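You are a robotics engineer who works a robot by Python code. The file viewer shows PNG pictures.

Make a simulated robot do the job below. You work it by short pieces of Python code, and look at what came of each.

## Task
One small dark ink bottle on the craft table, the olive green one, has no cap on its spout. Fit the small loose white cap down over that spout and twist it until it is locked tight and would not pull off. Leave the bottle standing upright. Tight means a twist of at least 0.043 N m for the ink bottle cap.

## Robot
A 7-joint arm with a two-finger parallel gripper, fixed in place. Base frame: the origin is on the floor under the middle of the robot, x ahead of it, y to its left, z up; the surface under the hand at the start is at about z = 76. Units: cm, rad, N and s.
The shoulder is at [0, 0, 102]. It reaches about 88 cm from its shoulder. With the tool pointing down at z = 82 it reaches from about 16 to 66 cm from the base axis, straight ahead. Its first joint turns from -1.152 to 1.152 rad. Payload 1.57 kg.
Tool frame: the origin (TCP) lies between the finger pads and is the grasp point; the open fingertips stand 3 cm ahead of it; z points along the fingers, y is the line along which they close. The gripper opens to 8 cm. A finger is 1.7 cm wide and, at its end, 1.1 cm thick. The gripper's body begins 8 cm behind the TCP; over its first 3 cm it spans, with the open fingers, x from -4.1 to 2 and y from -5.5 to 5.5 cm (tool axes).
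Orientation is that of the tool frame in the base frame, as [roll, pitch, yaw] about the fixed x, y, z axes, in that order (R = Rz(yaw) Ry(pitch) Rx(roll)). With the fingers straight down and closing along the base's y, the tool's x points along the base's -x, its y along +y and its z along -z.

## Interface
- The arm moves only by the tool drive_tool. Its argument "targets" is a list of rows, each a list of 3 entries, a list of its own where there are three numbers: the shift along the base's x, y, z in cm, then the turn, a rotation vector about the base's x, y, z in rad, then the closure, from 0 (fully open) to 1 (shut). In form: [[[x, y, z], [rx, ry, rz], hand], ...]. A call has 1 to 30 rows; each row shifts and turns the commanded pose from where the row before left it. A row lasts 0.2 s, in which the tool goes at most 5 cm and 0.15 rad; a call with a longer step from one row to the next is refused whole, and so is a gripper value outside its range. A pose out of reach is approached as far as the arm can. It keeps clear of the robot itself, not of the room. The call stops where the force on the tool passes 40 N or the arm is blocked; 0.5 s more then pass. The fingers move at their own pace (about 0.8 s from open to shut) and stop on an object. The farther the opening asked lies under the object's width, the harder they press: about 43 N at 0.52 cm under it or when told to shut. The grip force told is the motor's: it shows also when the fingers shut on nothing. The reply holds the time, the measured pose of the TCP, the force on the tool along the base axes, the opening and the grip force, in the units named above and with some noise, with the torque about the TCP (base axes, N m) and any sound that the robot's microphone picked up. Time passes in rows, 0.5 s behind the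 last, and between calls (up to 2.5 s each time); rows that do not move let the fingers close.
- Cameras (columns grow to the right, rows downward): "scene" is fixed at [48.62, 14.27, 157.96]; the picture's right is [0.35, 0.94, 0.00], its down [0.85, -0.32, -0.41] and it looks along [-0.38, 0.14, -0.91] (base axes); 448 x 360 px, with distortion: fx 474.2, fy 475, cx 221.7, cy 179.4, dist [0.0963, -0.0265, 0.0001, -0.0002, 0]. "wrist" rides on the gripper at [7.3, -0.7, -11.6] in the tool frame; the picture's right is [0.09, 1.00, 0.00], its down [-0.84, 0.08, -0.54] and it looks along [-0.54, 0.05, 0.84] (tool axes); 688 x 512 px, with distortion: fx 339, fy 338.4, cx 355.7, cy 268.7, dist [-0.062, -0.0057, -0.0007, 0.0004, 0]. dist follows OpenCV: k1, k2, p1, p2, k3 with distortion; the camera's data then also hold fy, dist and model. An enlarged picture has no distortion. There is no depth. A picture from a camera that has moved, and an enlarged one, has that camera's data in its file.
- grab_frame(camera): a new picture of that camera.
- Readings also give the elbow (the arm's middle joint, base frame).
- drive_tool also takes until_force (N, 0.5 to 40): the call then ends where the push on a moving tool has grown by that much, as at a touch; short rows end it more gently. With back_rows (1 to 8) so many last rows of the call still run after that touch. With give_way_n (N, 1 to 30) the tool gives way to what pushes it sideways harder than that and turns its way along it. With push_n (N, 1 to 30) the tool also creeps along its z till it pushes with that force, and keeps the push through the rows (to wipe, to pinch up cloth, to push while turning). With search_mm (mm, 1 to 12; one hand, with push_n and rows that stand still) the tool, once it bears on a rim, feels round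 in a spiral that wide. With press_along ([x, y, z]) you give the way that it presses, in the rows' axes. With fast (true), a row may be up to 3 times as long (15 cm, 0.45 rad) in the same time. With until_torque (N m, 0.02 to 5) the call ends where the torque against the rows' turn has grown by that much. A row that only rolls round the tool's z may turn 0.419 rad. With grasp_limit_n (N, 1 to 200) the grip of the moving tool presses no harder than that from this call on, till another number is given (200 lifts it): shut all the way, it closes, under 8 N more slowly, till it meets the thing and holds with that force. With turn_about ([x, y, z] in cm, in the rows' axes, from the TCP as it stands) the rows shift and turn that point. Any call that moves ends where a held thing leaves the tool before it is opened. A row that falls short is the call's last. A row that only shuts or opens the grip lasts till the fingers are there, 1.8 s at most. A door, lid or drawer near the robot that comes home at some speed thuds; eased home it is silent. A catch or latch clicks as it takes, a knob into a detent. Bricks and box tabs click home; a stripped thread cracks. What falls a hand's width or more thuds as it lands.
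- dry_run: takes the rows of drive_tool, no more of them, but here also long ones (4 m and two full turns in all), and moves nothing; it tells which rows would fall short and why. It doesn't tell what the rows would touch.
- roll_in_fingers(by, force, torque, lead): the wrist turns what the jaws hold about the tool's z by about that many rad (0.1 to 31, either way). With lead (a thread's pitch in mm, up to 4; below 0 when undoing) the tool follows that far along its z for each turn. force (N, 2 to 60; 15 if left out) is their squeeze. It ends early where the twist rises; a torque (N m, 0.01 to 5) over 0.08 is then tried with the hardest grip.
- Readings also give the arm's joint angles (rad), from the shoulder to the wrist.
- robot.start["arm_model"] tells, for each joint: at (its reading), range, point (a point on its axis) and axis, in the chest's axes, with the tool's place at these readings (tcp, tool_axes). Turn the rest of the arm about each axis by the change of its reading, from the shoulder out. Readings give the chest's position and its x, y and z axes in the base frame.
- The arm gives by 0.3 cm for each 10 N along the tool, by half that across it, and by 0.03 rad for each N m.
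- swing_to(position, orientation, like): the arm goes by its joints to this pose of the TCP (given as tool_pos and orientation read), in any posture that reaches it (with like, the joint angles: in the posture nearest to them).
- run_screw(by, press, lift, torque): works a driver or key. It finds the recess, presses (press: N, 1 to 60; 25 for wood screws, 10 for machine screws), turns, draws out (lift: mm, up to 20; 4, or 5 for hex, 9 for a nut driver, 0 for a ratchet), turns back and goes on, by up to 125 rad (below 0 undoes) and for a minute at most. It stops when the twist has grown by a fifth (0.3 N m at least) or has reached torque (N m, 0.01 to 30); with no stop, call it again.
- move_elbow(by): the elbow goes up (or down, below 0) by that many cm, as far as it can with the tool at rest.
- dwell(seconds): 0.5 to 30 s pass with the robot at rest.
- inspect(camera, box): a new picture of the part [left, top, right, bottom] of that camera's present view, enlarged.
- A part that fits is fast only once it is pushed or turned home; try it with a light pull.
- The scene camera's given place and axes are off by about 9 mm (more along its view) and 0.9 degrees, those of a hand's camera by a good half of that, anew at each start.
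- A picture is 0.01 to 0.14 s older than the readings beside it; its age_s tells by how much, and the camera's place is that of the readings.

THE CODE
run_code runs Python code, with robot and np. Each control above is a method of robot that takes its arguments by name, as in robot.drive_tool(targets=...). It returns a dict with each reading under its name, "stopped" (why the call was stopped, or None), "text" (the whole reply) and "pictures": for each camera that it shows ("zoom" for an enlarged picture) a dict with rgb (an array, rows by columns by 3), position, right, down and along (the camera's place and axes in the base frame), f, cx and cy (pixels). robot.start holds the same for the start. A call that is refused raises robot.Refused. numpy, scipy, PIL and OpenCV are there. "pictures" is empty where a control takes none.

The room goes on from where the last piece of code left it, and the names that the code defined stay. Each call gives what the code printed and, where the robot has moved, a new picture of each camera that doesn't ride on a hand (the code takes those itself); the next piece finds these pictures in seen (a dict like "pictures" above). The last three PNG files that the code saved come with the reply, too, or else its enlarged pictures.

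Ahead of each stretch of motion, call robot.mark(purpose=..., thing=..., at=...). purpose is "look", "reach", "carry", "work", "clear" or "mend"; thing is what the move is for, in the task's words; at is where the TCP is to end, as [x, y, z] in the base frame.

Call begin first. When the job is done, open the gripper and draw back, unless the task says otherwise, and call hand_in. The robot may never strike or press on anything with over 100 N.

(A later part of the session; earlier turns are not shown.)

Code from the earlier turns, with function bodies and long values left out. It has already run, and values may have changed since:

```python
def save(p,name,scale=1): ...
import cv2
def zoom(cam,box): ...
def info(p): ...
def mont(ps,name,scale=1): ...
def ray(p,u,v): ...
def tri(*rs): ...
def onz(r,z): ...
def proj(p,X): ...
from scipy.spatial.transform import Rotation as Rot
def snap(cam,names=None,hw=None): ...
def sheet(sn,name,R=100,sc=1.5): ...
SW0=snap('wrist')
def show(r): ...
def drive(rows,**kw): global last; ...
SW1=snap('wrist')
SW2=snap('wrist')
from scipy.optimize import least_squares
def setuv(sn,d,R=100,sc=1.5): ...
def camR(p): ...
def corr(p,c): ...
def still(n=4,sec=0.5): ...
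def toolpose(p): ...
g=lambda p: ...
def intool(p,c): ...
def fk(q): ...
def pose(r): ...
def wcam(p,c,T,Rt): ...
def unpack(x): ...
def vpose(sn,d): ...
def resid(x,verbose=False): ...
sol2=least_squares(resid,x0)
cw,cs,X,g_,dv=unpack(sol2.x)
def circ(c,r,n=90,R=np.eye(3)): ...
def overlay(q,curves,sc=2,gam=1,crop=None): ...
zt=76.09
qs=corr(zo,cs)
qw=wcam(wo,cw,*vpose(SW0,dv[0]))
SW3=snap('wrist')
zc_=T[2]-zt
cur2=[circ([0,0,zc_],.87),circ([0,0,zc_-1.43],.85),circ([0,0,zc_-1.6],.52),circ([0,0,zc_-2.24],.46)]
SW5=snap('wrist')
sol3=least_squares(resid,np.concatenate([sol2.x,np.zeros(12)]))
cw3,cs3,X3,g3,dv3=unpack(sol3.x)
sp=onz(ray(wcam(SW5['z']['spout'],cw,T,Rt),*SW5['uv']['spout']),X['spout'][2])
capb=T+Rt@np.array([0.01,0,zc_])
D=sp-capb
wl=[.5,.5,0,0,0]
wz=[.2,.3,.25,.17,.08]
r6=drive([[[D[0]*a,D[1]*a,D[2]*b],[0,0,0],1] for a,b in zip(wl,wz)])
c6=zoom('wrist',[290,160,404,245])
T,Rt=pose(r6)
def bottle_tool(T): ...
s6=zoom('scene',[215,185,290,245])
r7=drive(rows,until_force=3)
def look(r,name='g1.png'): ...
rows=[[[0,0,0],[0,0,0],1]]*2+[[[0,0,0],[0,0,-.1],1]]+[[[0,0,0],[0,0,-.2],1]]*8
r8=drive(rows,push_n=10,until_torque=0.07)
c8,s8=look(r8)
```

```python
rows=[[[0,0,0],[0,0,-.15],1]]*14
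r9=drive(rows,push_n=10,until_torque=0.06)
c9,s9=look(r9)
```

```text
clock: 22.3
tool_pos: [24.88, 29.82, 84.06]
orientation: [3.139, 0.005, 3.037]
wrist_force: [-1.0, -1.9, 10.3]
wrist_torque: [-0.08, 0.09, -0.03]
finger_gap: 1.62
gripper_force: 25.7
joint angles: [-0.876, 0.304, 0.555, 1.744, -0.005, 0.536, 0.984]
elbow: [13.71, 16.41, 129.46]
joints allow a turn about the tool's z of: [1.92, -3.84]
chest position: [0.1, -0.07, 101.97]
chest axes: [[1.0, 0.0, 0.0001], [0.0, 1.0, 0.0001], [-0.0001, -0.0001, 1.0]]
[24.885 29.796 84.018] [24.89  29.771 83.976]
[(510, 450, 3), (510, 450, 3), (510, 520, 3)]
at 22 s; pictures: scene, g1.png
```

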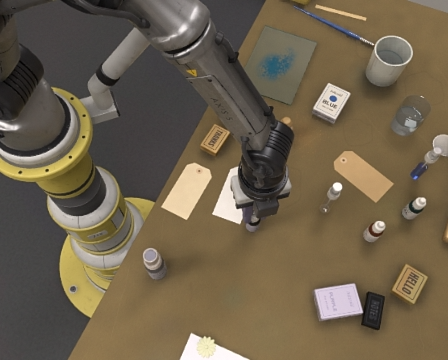

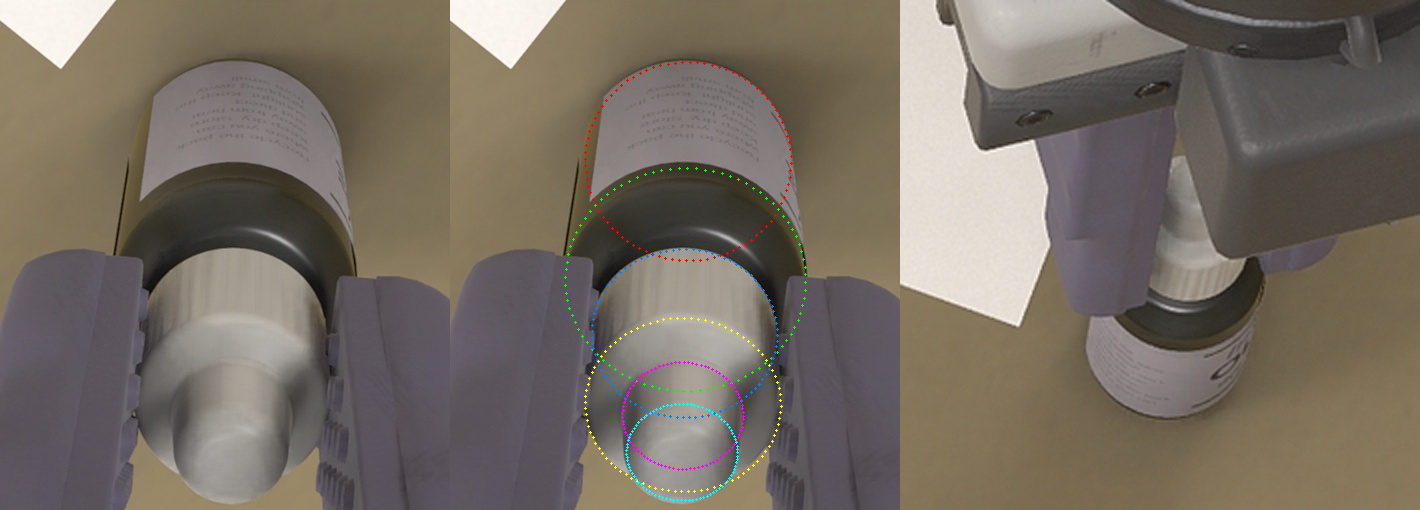

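```python
rows=[[[-.008,-.016,0],[0,0,-.12],1]]*4+[[[0,0,0],[0,0,-.1],1]]*14
r10=drive(rows,push_n=10,until_torque=0.06)
c10,s10=look(r10)
```

```text
clock: 26.3
tool_pos: [24.96, 29.71, 83.88]
orientation: [3.138, -0.004, 1.157]
wrist_force: [0.2, 0.3, 10.3]
wrist_torque: [0.01, 0.0, 0.0]
finger_gap: 1.62
gripper_force: 25.3
joint angles: [-0.876, 0.298, 0.565, 1.737, -0.005, 0.536, 2.864]
elbow: [13.32, 16.53, 129.52]
joints allow a turn about the tool's z of: [0.0, -5.76]
chest position: [0.11, -0.07, 101.97]
chest axes: [[1.0, 0.0, 0.0001], [0.0, 1.0, 0.0001], [-0.0001, -0.0001, 1.0]]
[24.95  29.768 83.939] [24.941 29.825 83.998]
[(510, 450, 3), (510, 450, 3), (510, 520, 3)]
at 26 s; pictures: scene, g1.png
```

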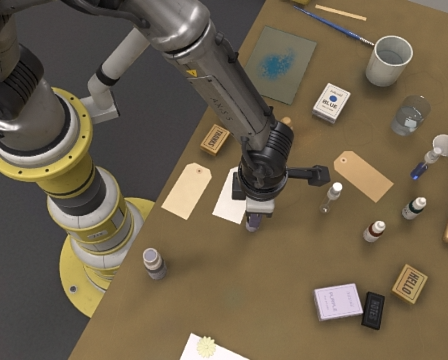

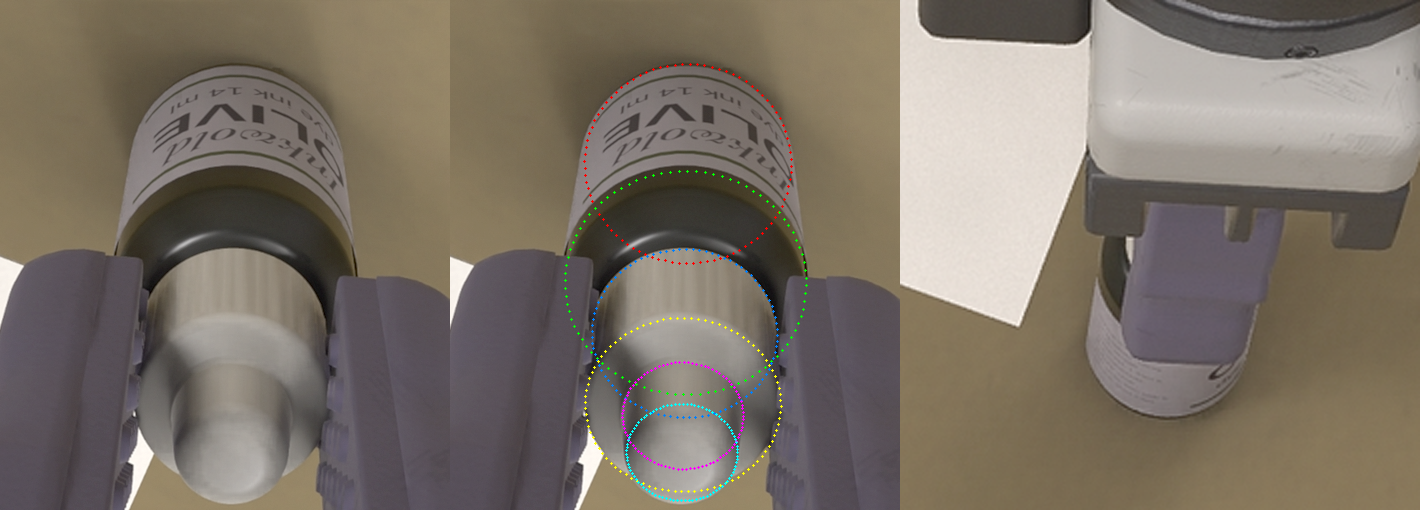

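```python
def meanft(n=8):
    rs=[robot.dwell(seconds=.5) for i in range(n)]
    F=np.array([r['wrist_force'] for r in rs]);M=np.array([r['wrist_torque'] for r in rs])
    print('F',F.mean(0),'M',M.mean(0),'+-',M.std(0,ddof=1)/np.sqrt(n),M[:,2],rs[-1]['tool_pos'])
    return rs
m10=meanft(6)
ims=[]
for P in ([33.95,48.725],[32.536,57.302]):
    hb=4.55
    cur=[circ([*P,zt+.1],1.2,50),circ([*P,zt+3.45],1.2,50),circ([*P,zt+hb],.87,40),circ([*P,zt+hb+1.40],.85,40),circ([*P,zt+hb+2.27],.46,30)]
    for q in (qs,qw):
        u,v=proj(q,[*P,zt+3.5]).astype(int)
        k=85 if q is qs else 113
        ims.append(overlay(q,cur,4 if q is qs else 3,.8,[max(u-k,0),max(v-k,0),u+k,v+k]))
mont(ims[:2],'g1.png');mont(ims[2:],'g2.png')
```

```text
F [ 0.283 -0.05   9.967] M [-0.008  0.008  0.01 ] +- [0.01  0.01  0.006] [ 0.03  0.02  0.01  0.01 -0.01  0.  ] [24.95, 29.71, 83.88]
[(680, 680, 3), (680, 678, 3)]
[(680, 680, 3), (680, 678, 3)]
at 29 s; pictures: scene, g1.png, g2.png
```

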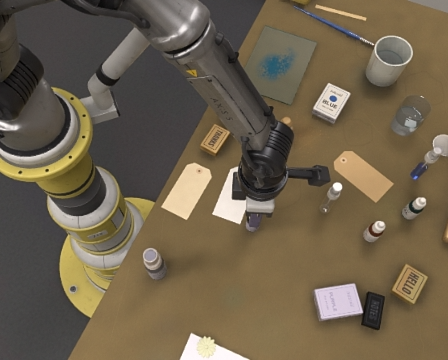

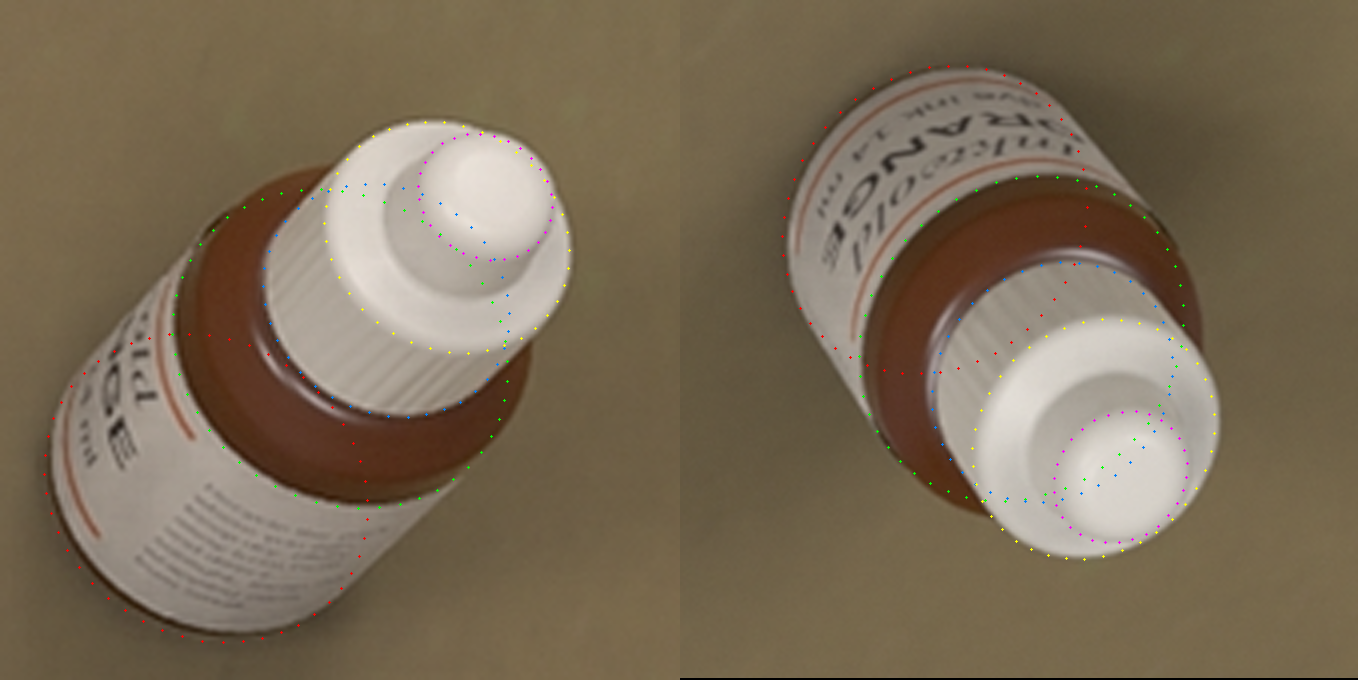

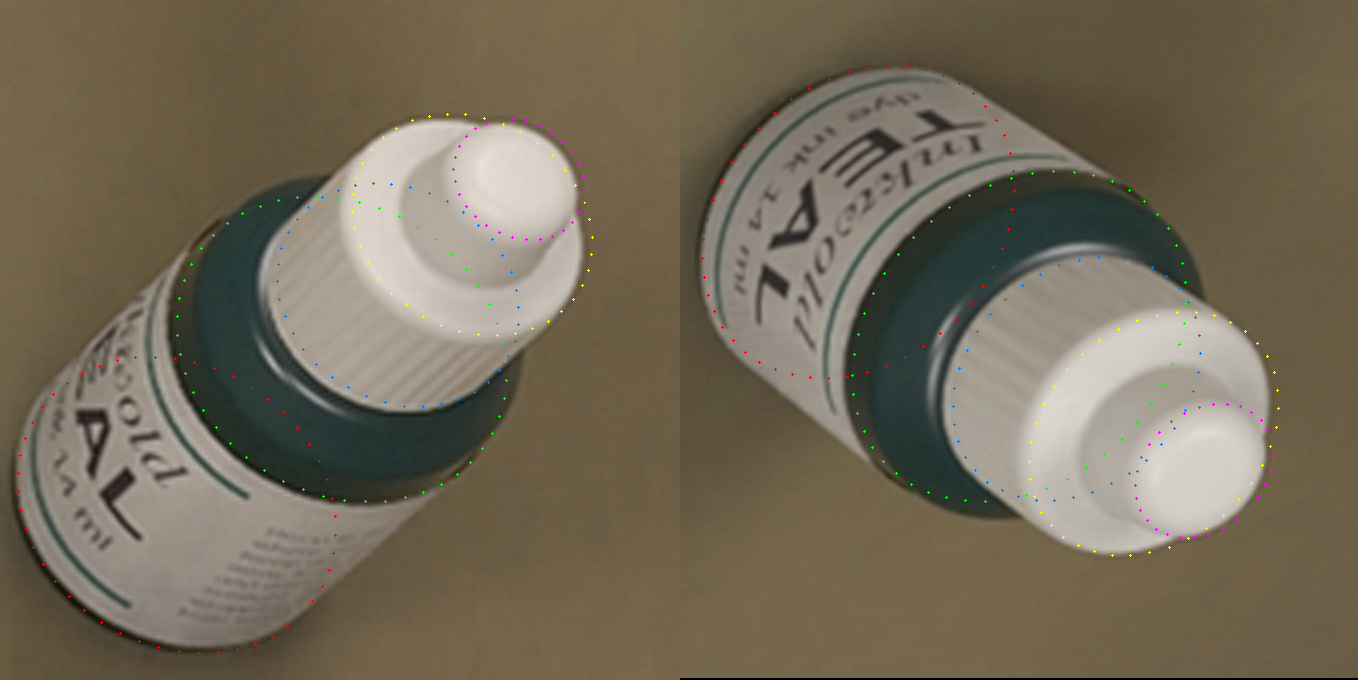

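```python
robot.mark(purpose='work',thing='twist the white cap tight (new grip, wrist at its end)',at=[24.92,29.75,83.93])
rows=[[[0,0,.26],[0,0,0],1],[[0,0,0],[0,0,0],.62]]+[[[0,0,0],[0,0,a],.62] for a in [.2]+[.4]*8+[.3,.1]]
r11=drive(rows)
c11,s11=look(r11)
```

```text
clock: 32.5
tool_pos: [24.85, 29.68, 83.77]
orientation: [3.14, 0.002, -1.325]
wrist_force: [-0.6, 0.3, 0.4]
wrist_torque: [0.06, -0.01, -0.01]
finger_gap: 2.99
gripper_force: 0.0
joint angles: [-0.873, 0.291, 0.583, 1.731, 0.002, 0.536, -0.946]
elbow: [13.82, 16.63, 129.35]
joints allow a turn about the tool's z of: [3.84, -1.92]
chest position: [0.11, -0.06, 101.97]
chest axes: [[1.0, 0.0, 0.0], [0.0, 1.0, 0.0], [0.0, 0.0, 1.0]]
[24.83  29.644 83.771] [24.809 29.608 83.773]
[(510, 450, 3), (510, 450, 3), (510, 520, 3)]
at 32 s; pictures: scene, g1.png
```

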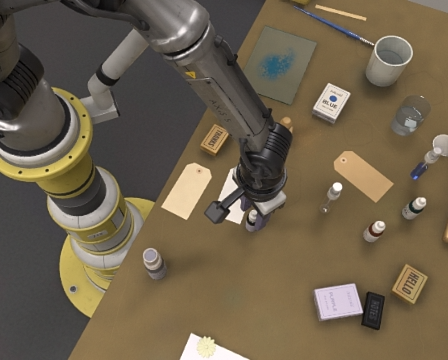

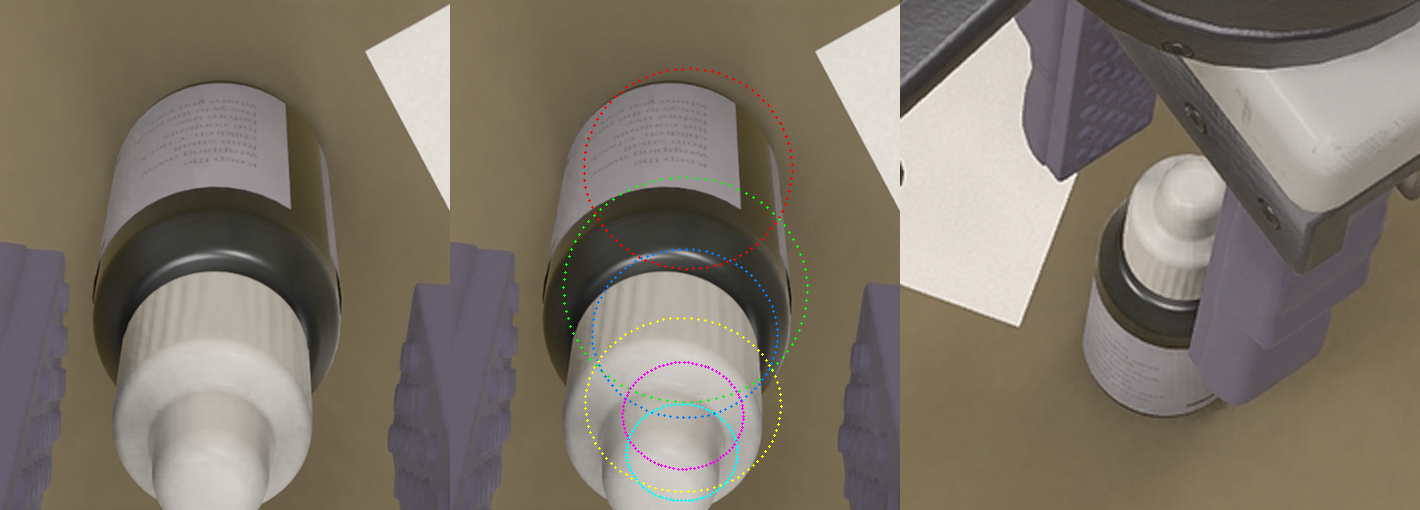

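```python
T,Rt=pose(r11);q=intool(c11,cw)
zb_=3.07
o_,d=ray(q,213.5+130,426);P=o_+d*(zb_-1.43-o_[2])/d[2];print(P,Rt@[P[0],P[1],0])
off=np.array([P[0],P[1],0])
mont([overlay(q,[C+off for C in bottle_tool(T)[:2]]+[C+off+[0,0,zb_-zc_] for C in cur2],2,.7,[170,40,520,510])],'g1.png')
```

```text
[-0.114 -0.156  1.64 ] [0.124 0.148 0.   ]
[(940, 700, 3)]
at 32 s; pictures: g1.png
```

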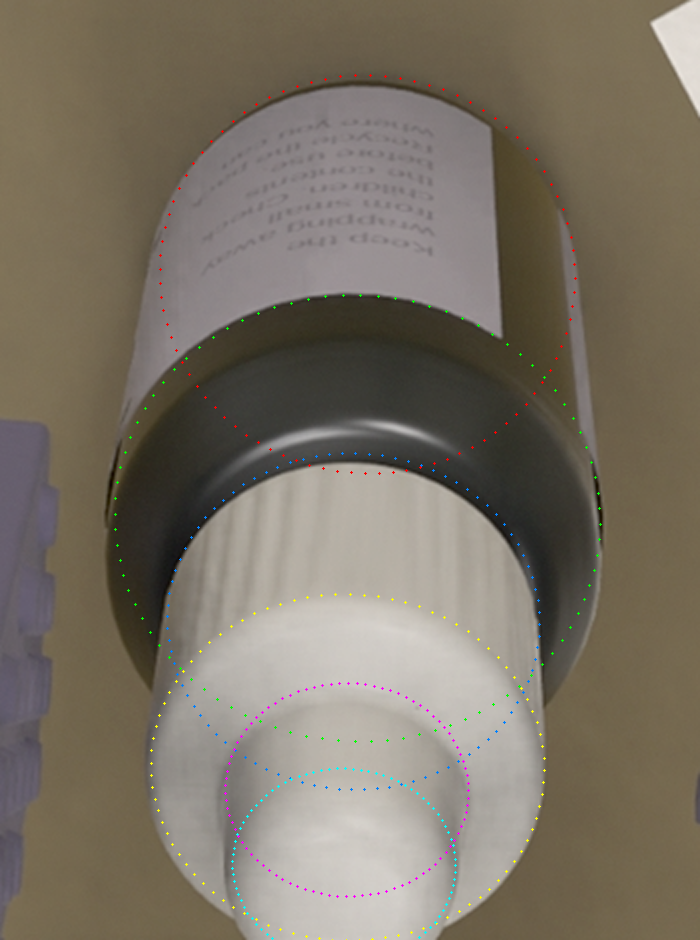

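```python
r12=drive([[[.115,.17,.14],[0,0,0],.70]])
c12,s12=look(r12)
mont([overlay(intool(c8,cw),cur2,2,.7,[170,40,520,510]),overlay(intool(c12,cw),cur2,2,.7,[170,40,520,510])],'g2.png')
```

```text
clock: 33.2
tool_pos: [24.88, 29.74, 83.79]
orientation: [-3.141, 0.0, -1.332]
wrist_force: [-0.6, 0.8, -0.9]
wrist_torque: [0.01, 0.02, 0.03]
finger_gap: 2.42
gripper_force: 0.0
joint angles: [-0.874, 0.297, 0.578, 1.724, 0.002, 0.543, -0.935]
elbow: [13.79, 16.44, 129.47]
joints allow a turn about the tool's z of: [3.84, -1.92]
chest position: [0.11, -0.06, 101.97]
chest axes: [[1.0, 0.0, 0.0], [0.0, 1.0, 0.0], [0.0, 0.0, 1.0]]
[24.905 29.776 83.809] [24.93  29.813 83.829]
[(510, 450, 3), (510, 450, 3), (510, 520, 3)]
[(940, 700, 3), (940, 700, 3)]
at 33 s; pictures: scene, g1.png, g2.png
```

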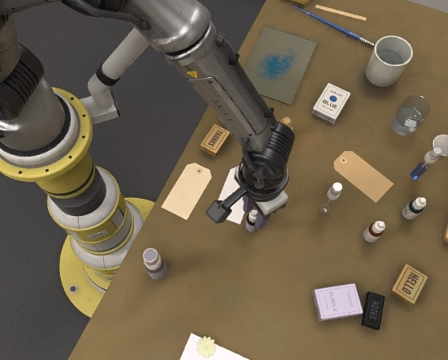

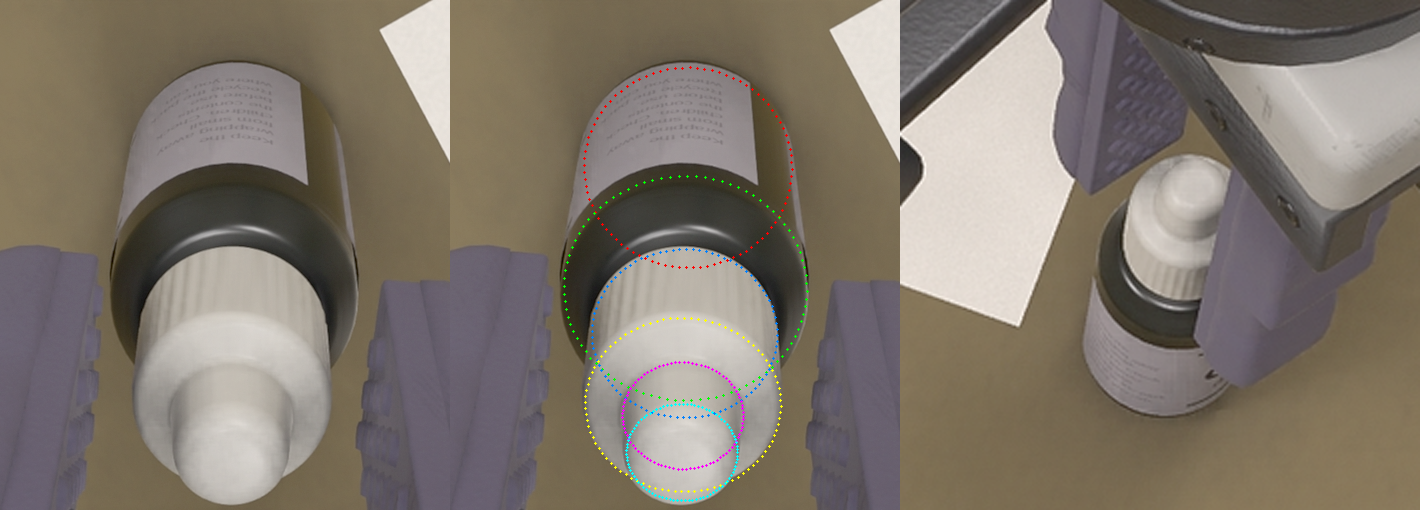

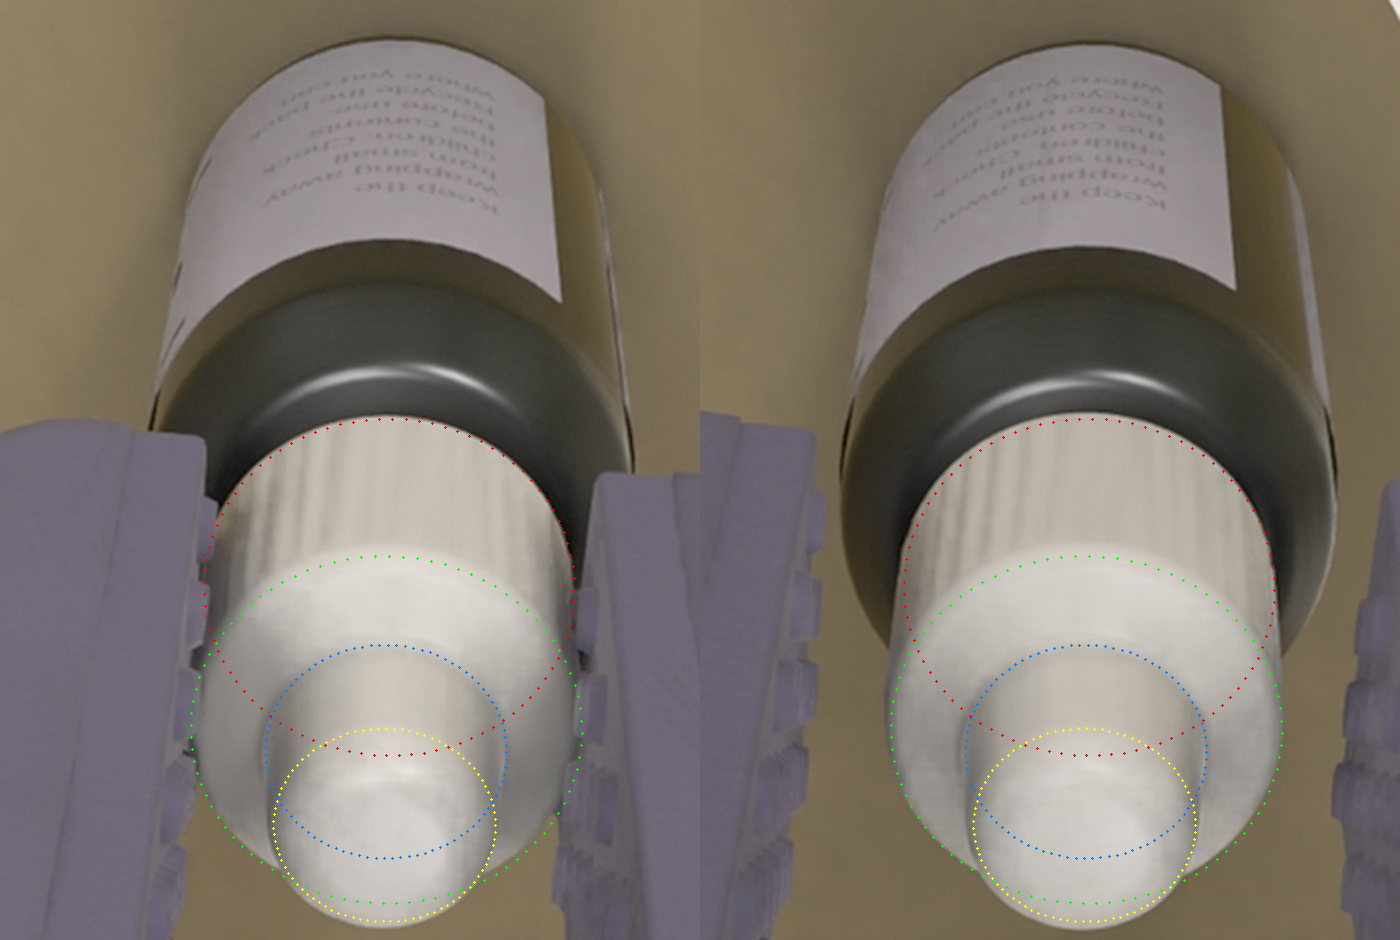

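```python
robot.mark(purpose='work',thing='twist the white cap tight on the olive green ink bottle',at=[24.92,29.78,83.7])
r13=drive([[[0,0,0],[0,0,0],1]])
rows=[[[0,0,0],[0,0,0],1]]*2+[[[0,0,0],[0,0,-.1],1]]*18
r14=drive(rows,push_n=12,until_torque=0.06)
c14,s14=look(r14)
```

```text
clock: 34.0
tool_pos: [24.88, 29.74, 83.79]
orientation: [-3.141, 0.0, -1.334]
wrist_force: [0.1, 0.0, -0.6]
mean force: [-0.14, -0.04, -0.04]
wrist_torque: [-0.01, 0.0, -0.01]
finger_gap: 1.61
gripper_force: 24.9
joint angles: [-0.874, 0.297, 0.578, 1.724, 0.002, 0.543, -0.935]
elbow: [13.79, 16.44, 129.47]
joints allow a turn about the tool's z of: [3.84, -1.92]
chest position: [0.11, -0.06, 101.97]
chest axes: [[1.0, 0.0, 0.0], [0.0, 1.0, 0.0], [0.0, 0.0, 1.0]]
clock: 38.4
tool_pos: [24.98, 29.93, 83.66]
orientation: [3.139, 0.006, -3.128]
wrist_force: [-0.3, -1.2, 10.7]
wrist_torque: [-0.05, -0.03, 0.02]
finger_gap: 1.61
gripper_force: 25.1
joint angles: [-0.876, 0.293, 0.588, 1.719, -0.007, 0.536, 0.869]
elbow: [13.99, 16.19, 128.87]
joints allow a turn about the tool's z of: [2.094, -3.84]
chest position: [0.11, -0.07, 101.97]
chest axes: [[1.0, 0.0, 0.0001], [0.0, 1.0, 0.0001], [-0.0001, -0.0001, 1.0]]
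[24.994 29.903 83.699] [25.008 29.876 83.737]
[(510, 450, 3), (510, 450, 3), (510, 520, 3)]
at 38 s; pictures: scene, g1.png
```

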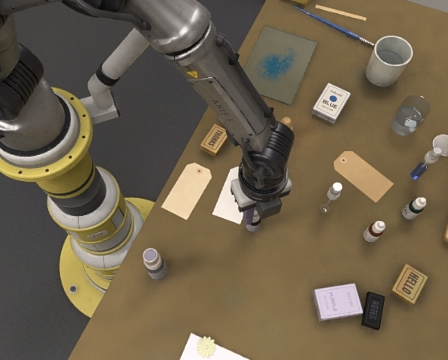

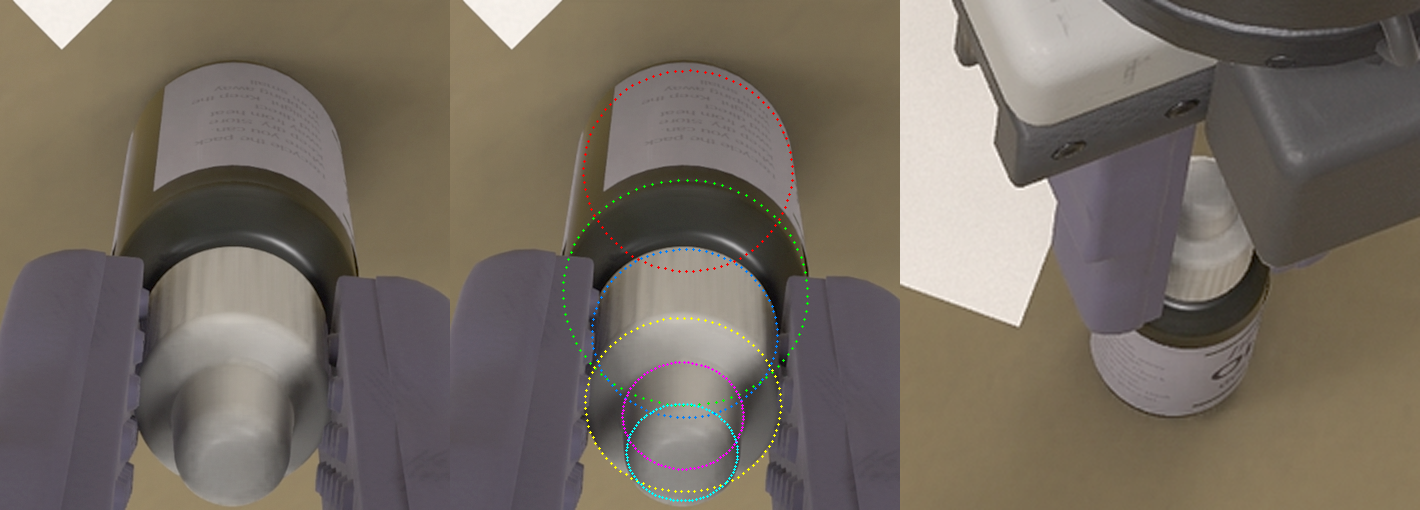

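```python
m14=meanft(6)
```

```text
F [ 0.317 -0.75  10.217] M [-0.03   0.002 -0.022] +- [0.009 0.01  0.011] [-0.05 -0.04  0.02 -0.04 -0.01 -0.01] [24.97, 29.94, 83.66]
at 41 s; pictures: scene
```

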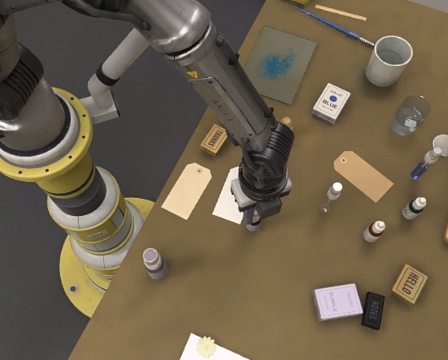

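```python
rows=[[[0,-.008,0],[0,0,-.1],1]]*4+[[[0,0,0],[0,0,-.1],1]]*6
r15=drive(rows,push_n=12,until_torque=0.06)
c15,s15=look(r15)
```

```text
clock: 43.9
tool_pos: [24.97, 29.9, 83.62]
orientation: [3.137, 0.001, 2.155]
wrist_force: [-1.2, 0.2, 11.1]
wrist_torque: [0.01, 0.06, 0.02]
finger_gap: 1.61
gripper_force: 25.1
joint angles: [-0.876, 0.293, 0.592, 1.716, -0.007, 0.539, 1.868]
elbow: [13.85, 16.42, 129.01]
joints allow a turn about the tool's z of: [1.047, -4.712]
chest position: [0.1, -0.07, 101.97]
chest axes: [[1.0, 0.0, 0.0001], [0.0, 1.0, 0.0001], [-0.0001, -0.0001, 1.0]]
[24.967 29.861 83.637] [24.963 29.821 83.655]
[(510, 450, 3), (510, 450, 3), (510, 520, 3)]
at 44 s; pictures: scene, g1.png
```

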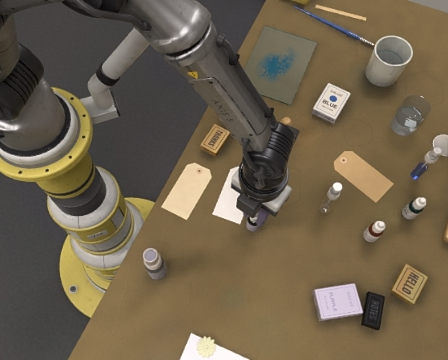

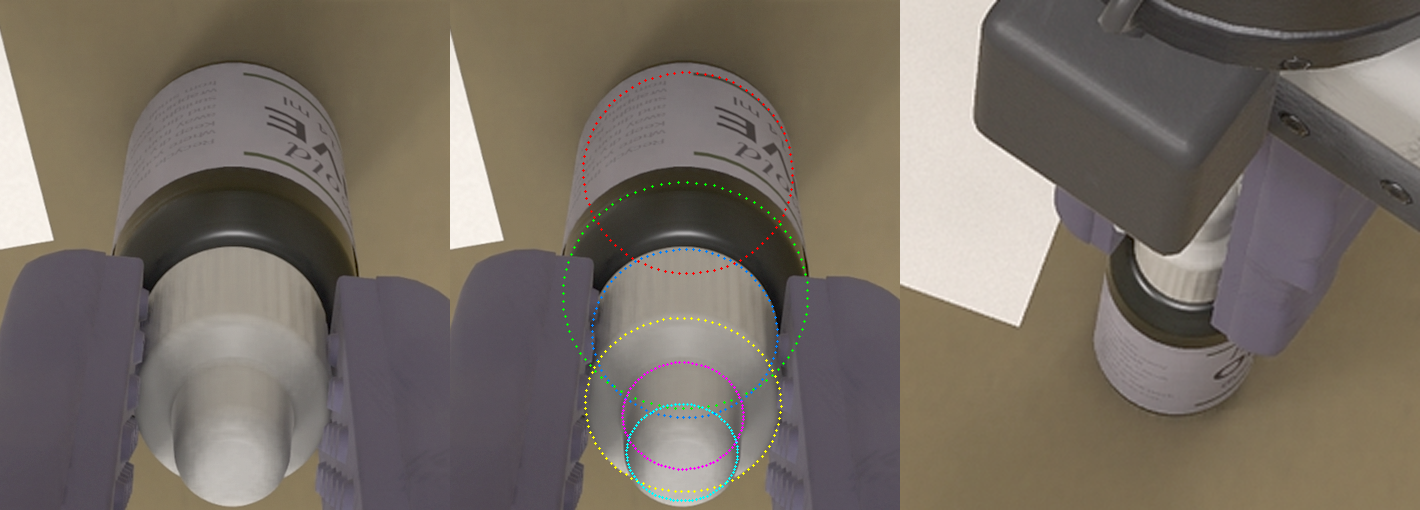

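```python
rows=[[[0,0,0],[0,0,-.08],1]]*13
r16=drive(rows,push_n=12,until_torque=0.06)
c16,s16=look(r16)
```

```text
clock: 47.6
tool_pos: [24.94, 29.92, 83.65]
orientation: [3.139, -0.004, 1.117]
wrist_force: [0.1, -0.1, 12.4]
wrist_torque: [-0.02, 0.01, 0.08]
finger_gap: 1.61
gripper_force: 25.2
joint angles: [-0.874, 0.293, 0.595, 1.71, 0.0, 0.539, 2.901]
elbow: [14.17, 16.4, 128.96]
joints allow a turn about the tool's z of: [0.0, -5.76]
chest position: [0.1, -0.07, 101.97]
chest axes: [[1.0, 0.0, 0.0001], [0.0, 1.0, 0.0001], [-0.0001, -0.0001, 1.0]]
[25.005 29.934 83.654] [25.071 29.947 83.659]
[(510, 450, 3), (510, 450, 3), (510, 520, 3)]
at 48 s; pictures: scene, g1.png
```

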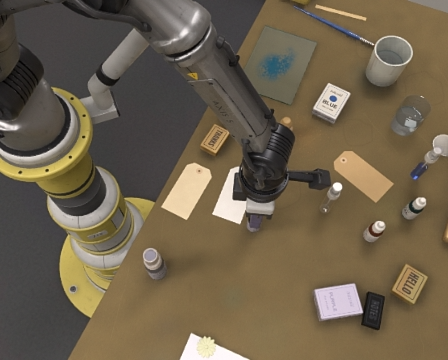

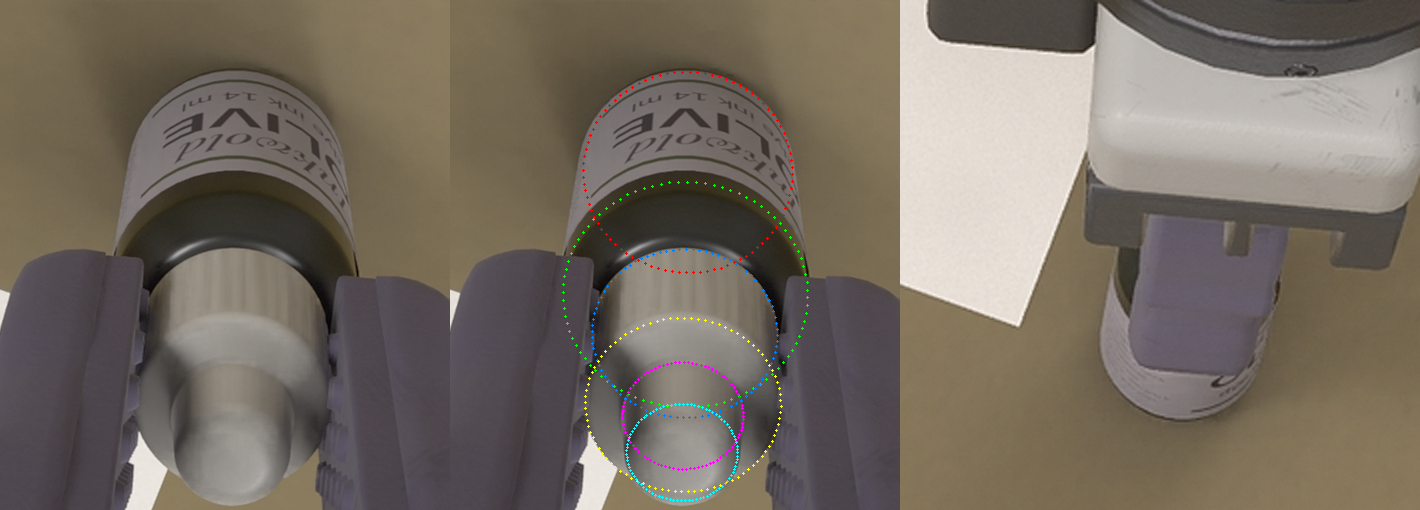

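```python
m16=meanft(14)
```

```text
F [-0.407 -0.307 12.179] M [0.003 0.007 0.004] +- [0.008 0.007 0.004] [ 0.01  0.02  0.03  0.01  0.   -0.02  0.01 -0.01  0.    0.01  0.02  0.
  0.   -0.03] [24.95, 29.94, 83.63]
at 55 s; pictures: scene
```

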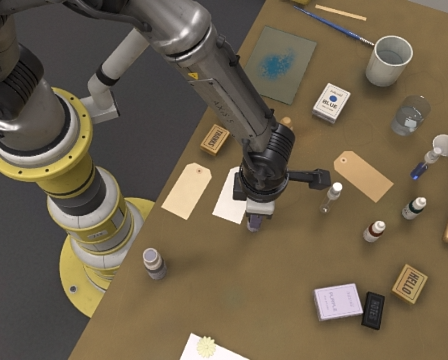

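```python
q=intool(c16,cw)
def zat(u,v,x):
    o_,d=ray(q,u,v);return (o_+d*(x-o_[0])/d[0])[2]
for n,(a,b) in dict(c7=(157,247),c10=(166,248),c16=(171,248)).items(): print(n,zat(365,a,1.2)-zat(365,b,.87))
robot.mark(purpose='work',thing='twist the white cap tight (new grip, wrist at its end)',at=[25.0,29.93,83.75])
rows=[[[0,0,.32],[0,0,0],1],[[0,0,0],[0,0,0],.66]]+[[[.08/7,.12/7,.16/7],[0,0,a],.66] for a in [.2]+[.4]*5+[.2]]
r17=drive(rows)
c17,s17=look(r17)
mont([overlay(intool(c8,cw),cur2,2,.7,[170,40,520,510]),overlay(intool(c17,cw),cur2,2,.7,[170,40,520,510])],'g2.png')
```

```text
c7 1.4470313663046923
c10 1.221103567724061
c16 1.08532567684259
clock: 57.3
tool_pos: [25.03, 29.89, 83.54]
orientation: [3.139, -0.001, -2.763]
wrist_force: [1.7, -0.5, 0.2]
wrist_torque: [-0.02, -0.03, 0.02]
finger_gap: 2.71
gripper_force: 0.2
joint angles: [-0.873, 0.293, 0.604, 1.702, 0.003, 0.543, 0.492]
elbow: [13.92, 16.58, 128.91]
joints allow a turn about the tool's z of: [2.443, -3.491]
chest position: [0.11, -0.06, 101.97]
chest axes: [[1.0, 0.0, 0.0], [0.0, 1.0, 0.0], [0.0, 0.0, 1.0]]
[25.033 29.897 83.518] [25.036 29.904 83.496]
[(510, 450, 3), (510, 450, 3), (510, 520, 3)]
[(940, 700, 3), (940, 700, 3)]
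at 57 s; pictures: scene, g1.png, g2.png
```

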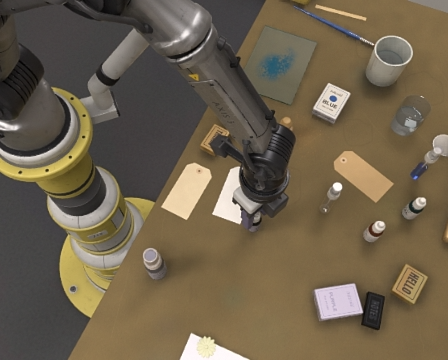

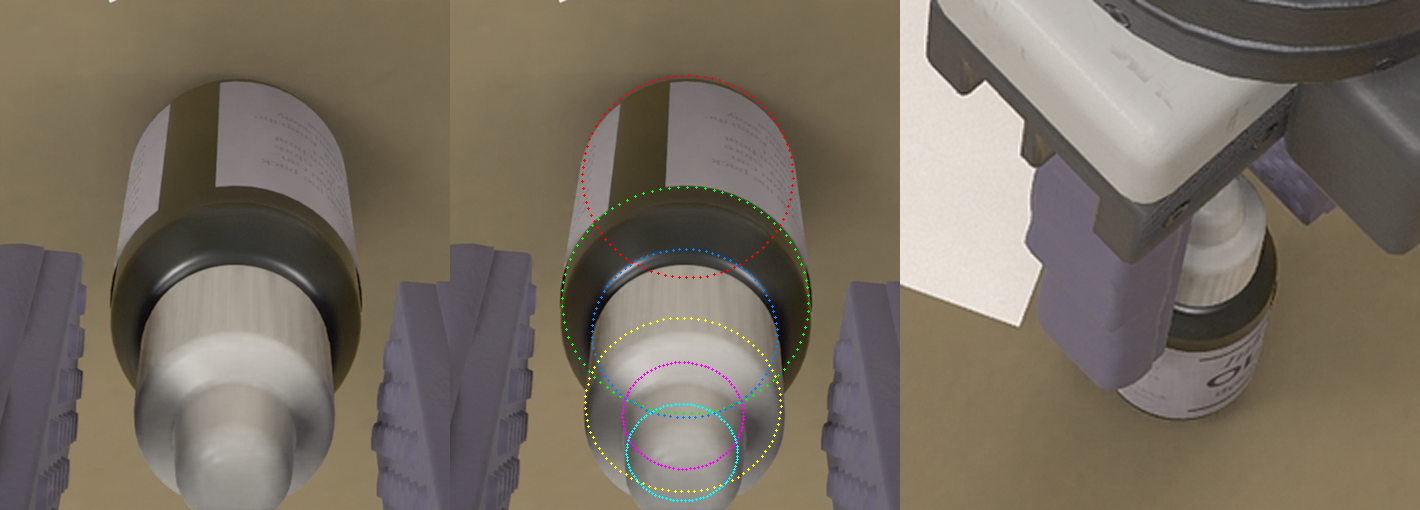

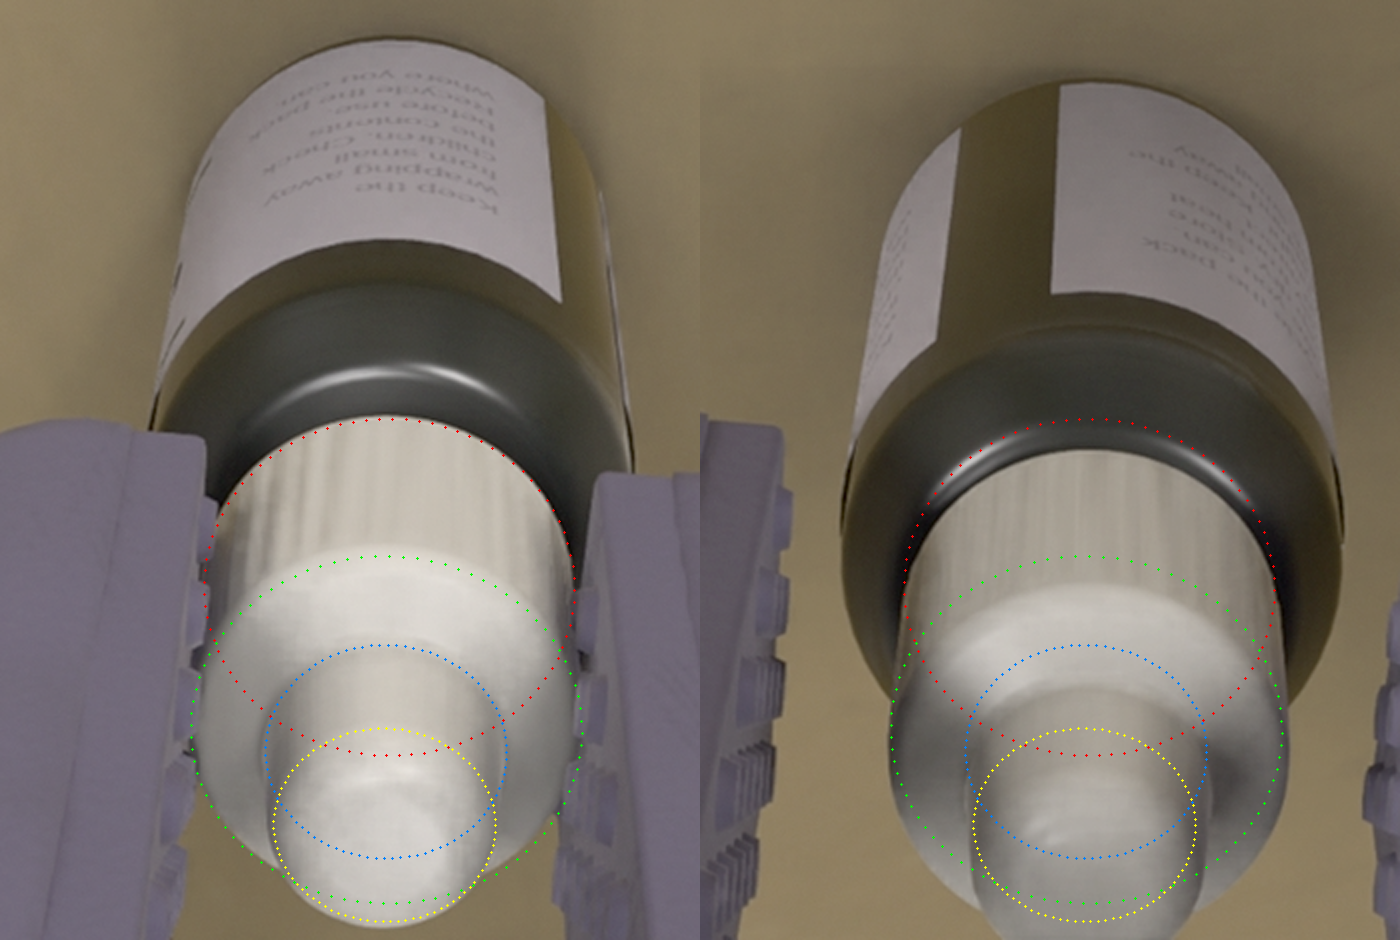

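```python
robot.mark(purpose='work',thing='twist the white cap tight on the olive green ink bottle',at=[25.03,29.93,83.75])
r18=drive([[[.01,.025,.28],[0,0,0],.72],[[0,0,0],[0,0,0],1]])
c18=zoom('wrist',[290,160,404,260])
rows=[[[0,0,0],[0,0,0],1]]*4+[[[0,0,0],[0,0,-.05],1]]*10
r19=drive(rows,push_n=18,until_torque=0.07)
m19=meanft(4)
c19,s19=look(r19)
mont([overlay(c18,[],2,.7,[170,40,520,510]),overlay(c19,[],2,.7,[170,40,520,510])],'g2.png')
```

```text
clock: 58.2
tool_pos: [24.99, 29.84, 83.7]
orientation: [3.141, 0.001, -2.77]
wrist_force: [0.0, 0.8, -1.2]
wrist_torque: [0.0, -0.01, -0.03]
finger_gap: 1.61
gripper_force: 25.2
joint angles: [-0.873, 0.288, 0.6, 1.703, 0.003, 0.55, 0.499]
elbow: [13.61, 16.48, 129.31]
joints allow a turn about the tool's z of: [2.443, -3.491]
chest position: [0.11, -0.06, 101.97]
chest axes: [[1.0, 0.0, 0.0], [0.0, 1.0, 0.0], [0.0, 0.0, 1.0]]
clock: 62.2
tool_pos: [25.23, 30.28, 83.7]
orientation: [3.136, 0.003, -3.07]
wrist_force: [-0.3, -0.6, 2.1]
wrist_torque: [-0.01, -0.01, 0.03]
finger_gap: 1.58
gripper_force: 24.1
joint angles: [-0.874, 0.293, 0.604, 1.696, 0.0, 0.539, 0.803]
elbow: [13.89, 16.84, 128.97]
joints allow a turn about the tool's z of: [2.094, -3.665]
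chest position: [0.11, -0.06, 101.97]
chest axes: [[1.0, 0.0, 0.0], [0.0, 1.0, 0.0], [0.0, 0.0, 1.0]]
stopped in row 11: the torque grew by the amount asked; the commanded pose is now the measured one
F [-0.2    0.2    1.375] M [-0.01 -0.02  0.  ] +- [0.008 0.011 0.007] [ 0.01 -0.02  0.01  0.  ] [25.23, 30.28, 83.7]
[25.247 30.233 83.651] [25.265 30.185 83.602]
[(510, 450, 3), (510, 450, 3), (510, 520, 3)]
[(940, 700, 3), (940, 700, 3)]
at 64 s; pictures: scene, g1.png, g2.png
```

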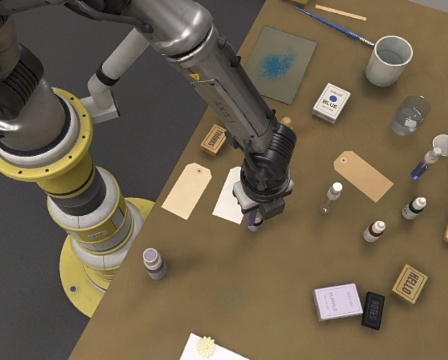

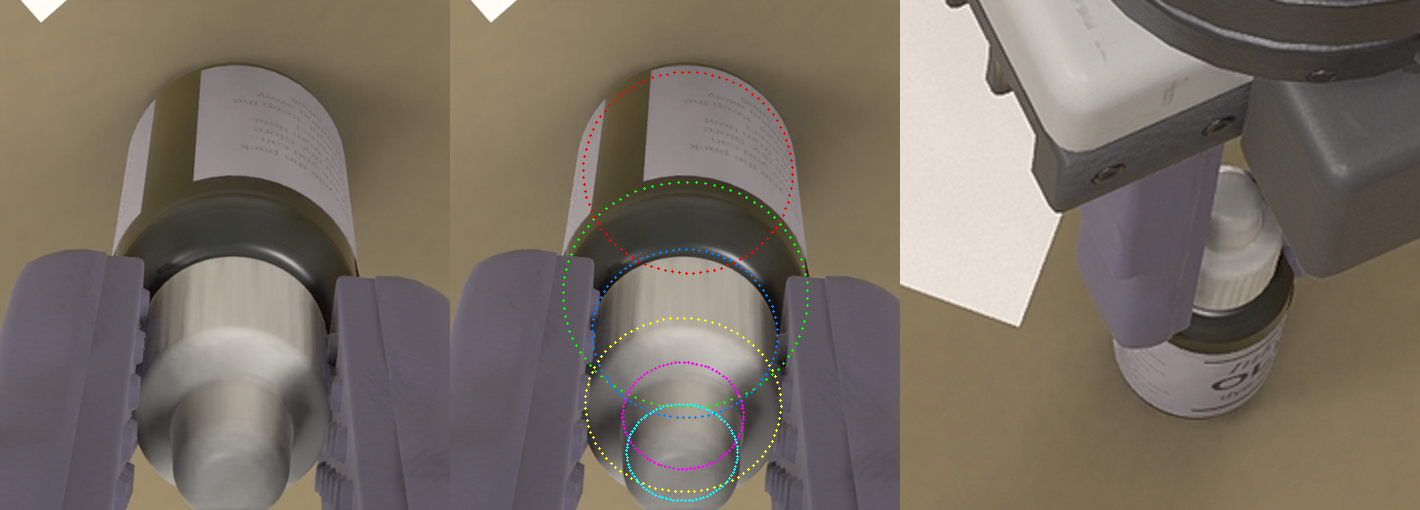

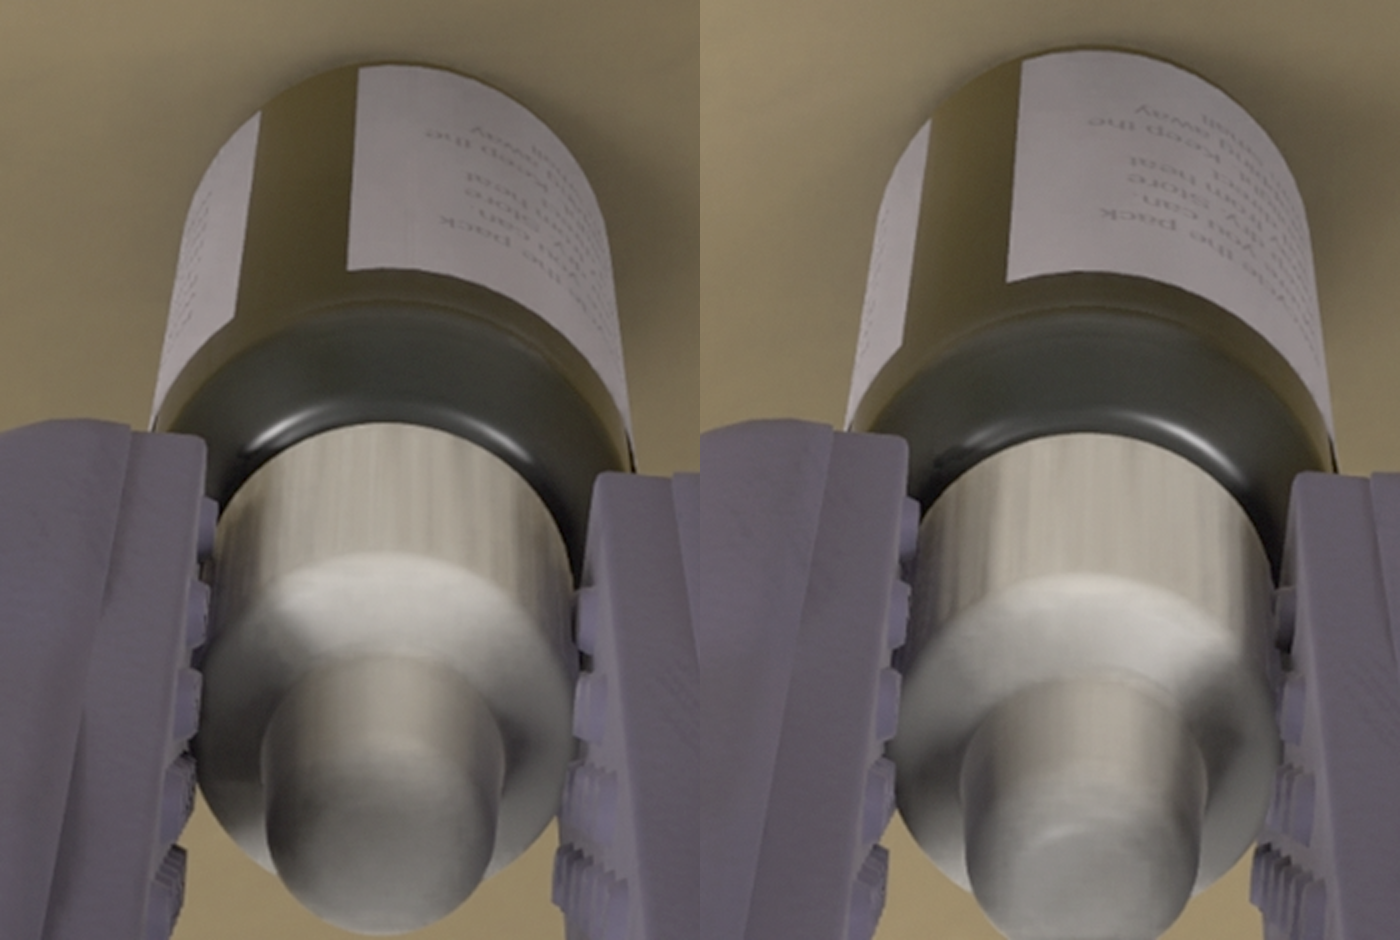

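```python
c19b=zoom('wrist',[285,160,415,270])
def fitax(c,obs):
    # obs: list of (height over table, radius, picked edge points)
    q=intool(c,cw)
    def model(x,h,r,n=720):
        R=Rot.from_rotvec([x[3],x[4],0]).as_matrix()
        return circ(np.array(x[:3])+R@np.array([0,0,-(h-4.54)]),r,n,R)
    return q,model
def unwrap(c,x,h0,h1,r):
    q=intool(c,cw);R=Rot.from_rotvec([x[3],x[4],0]).as_matrix()
    t=np.linspace(-1.1,1.1,660);hs=np.linspace(h0,h1,60)
    P=np.array([[np.array(x[:3])+R@np.array([r*np.cos(a),r*np.sin(a),-(h-4.54)]) for a in t] for h in hs])
    uv=proj(q,P.reshape(-1,3)).reshape(60,660,2).astype(np.float32)
    return cv2.remap(g(c),uv[...,0],uv[...,1],cv2.INTER_CUBIC)
xa=[0,0,3.12,0,0];xb=[-.03,-.01,3.07,0,.035]
ims=[]
for c,x in ((c18,xa),(c19,xb)):
    q,m=fitax(c,None)
    ims.append(overlay(q,[m(x,.15,1.2,60),m(x,3.455,1.2,60),m(x,4.54,.87,50),m(x,5.90,.85,50),m(x,6.14,.52,40)],2,.7,[170,40,520,510]))
mont(ims,'g1.png')
U=[]
for (h0,h1,r) in ((4.7,5.7,.86),(2.9,3.35,1.2)):
    prof=[]
    for c,x in ((c18,xa),(c19,xb)):
        u=unwrap(c,x,h0,h1,r);hp=u/cv2.GaussianBlur(u,(0,0),20)-1
        U.append(np.clip(128+hp*(2000 if r<1 else 250),0,255));prof.append(hp.mean(0))
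    cc=[np.corrcoef(prof[0][120:540],prof[1][120+k:540+k])[0,1] for k in range(-110,111)]
    from scipy.signal import find_peaks
    print([(round((k-110)/300,3),round(cc[k],2)) for k in find_peaks(cc)[0]])
save({'rgb':np.vstack(U)},'g2.png',2)
```

```text
[(940, 700, 3), (940, 700, 3)]
[(np.float64(-0.333), np.float64(0.03)), (np.float64(-0.253), np.float64(-0.02)), (np.float64(-0.113), np.float64(0.27)), (np.float64(0.093), np.float64(0.49)), (np.float64(0.25), np.float64(0.66))]
[(np.float64(-0.16), np.float64(0.99)), (np.float64(0.23), np.float64(0.11)), (np.float64(0.297), np.float64(-0.18))]
at 64 s; pictures: g1.png, g2.png
```

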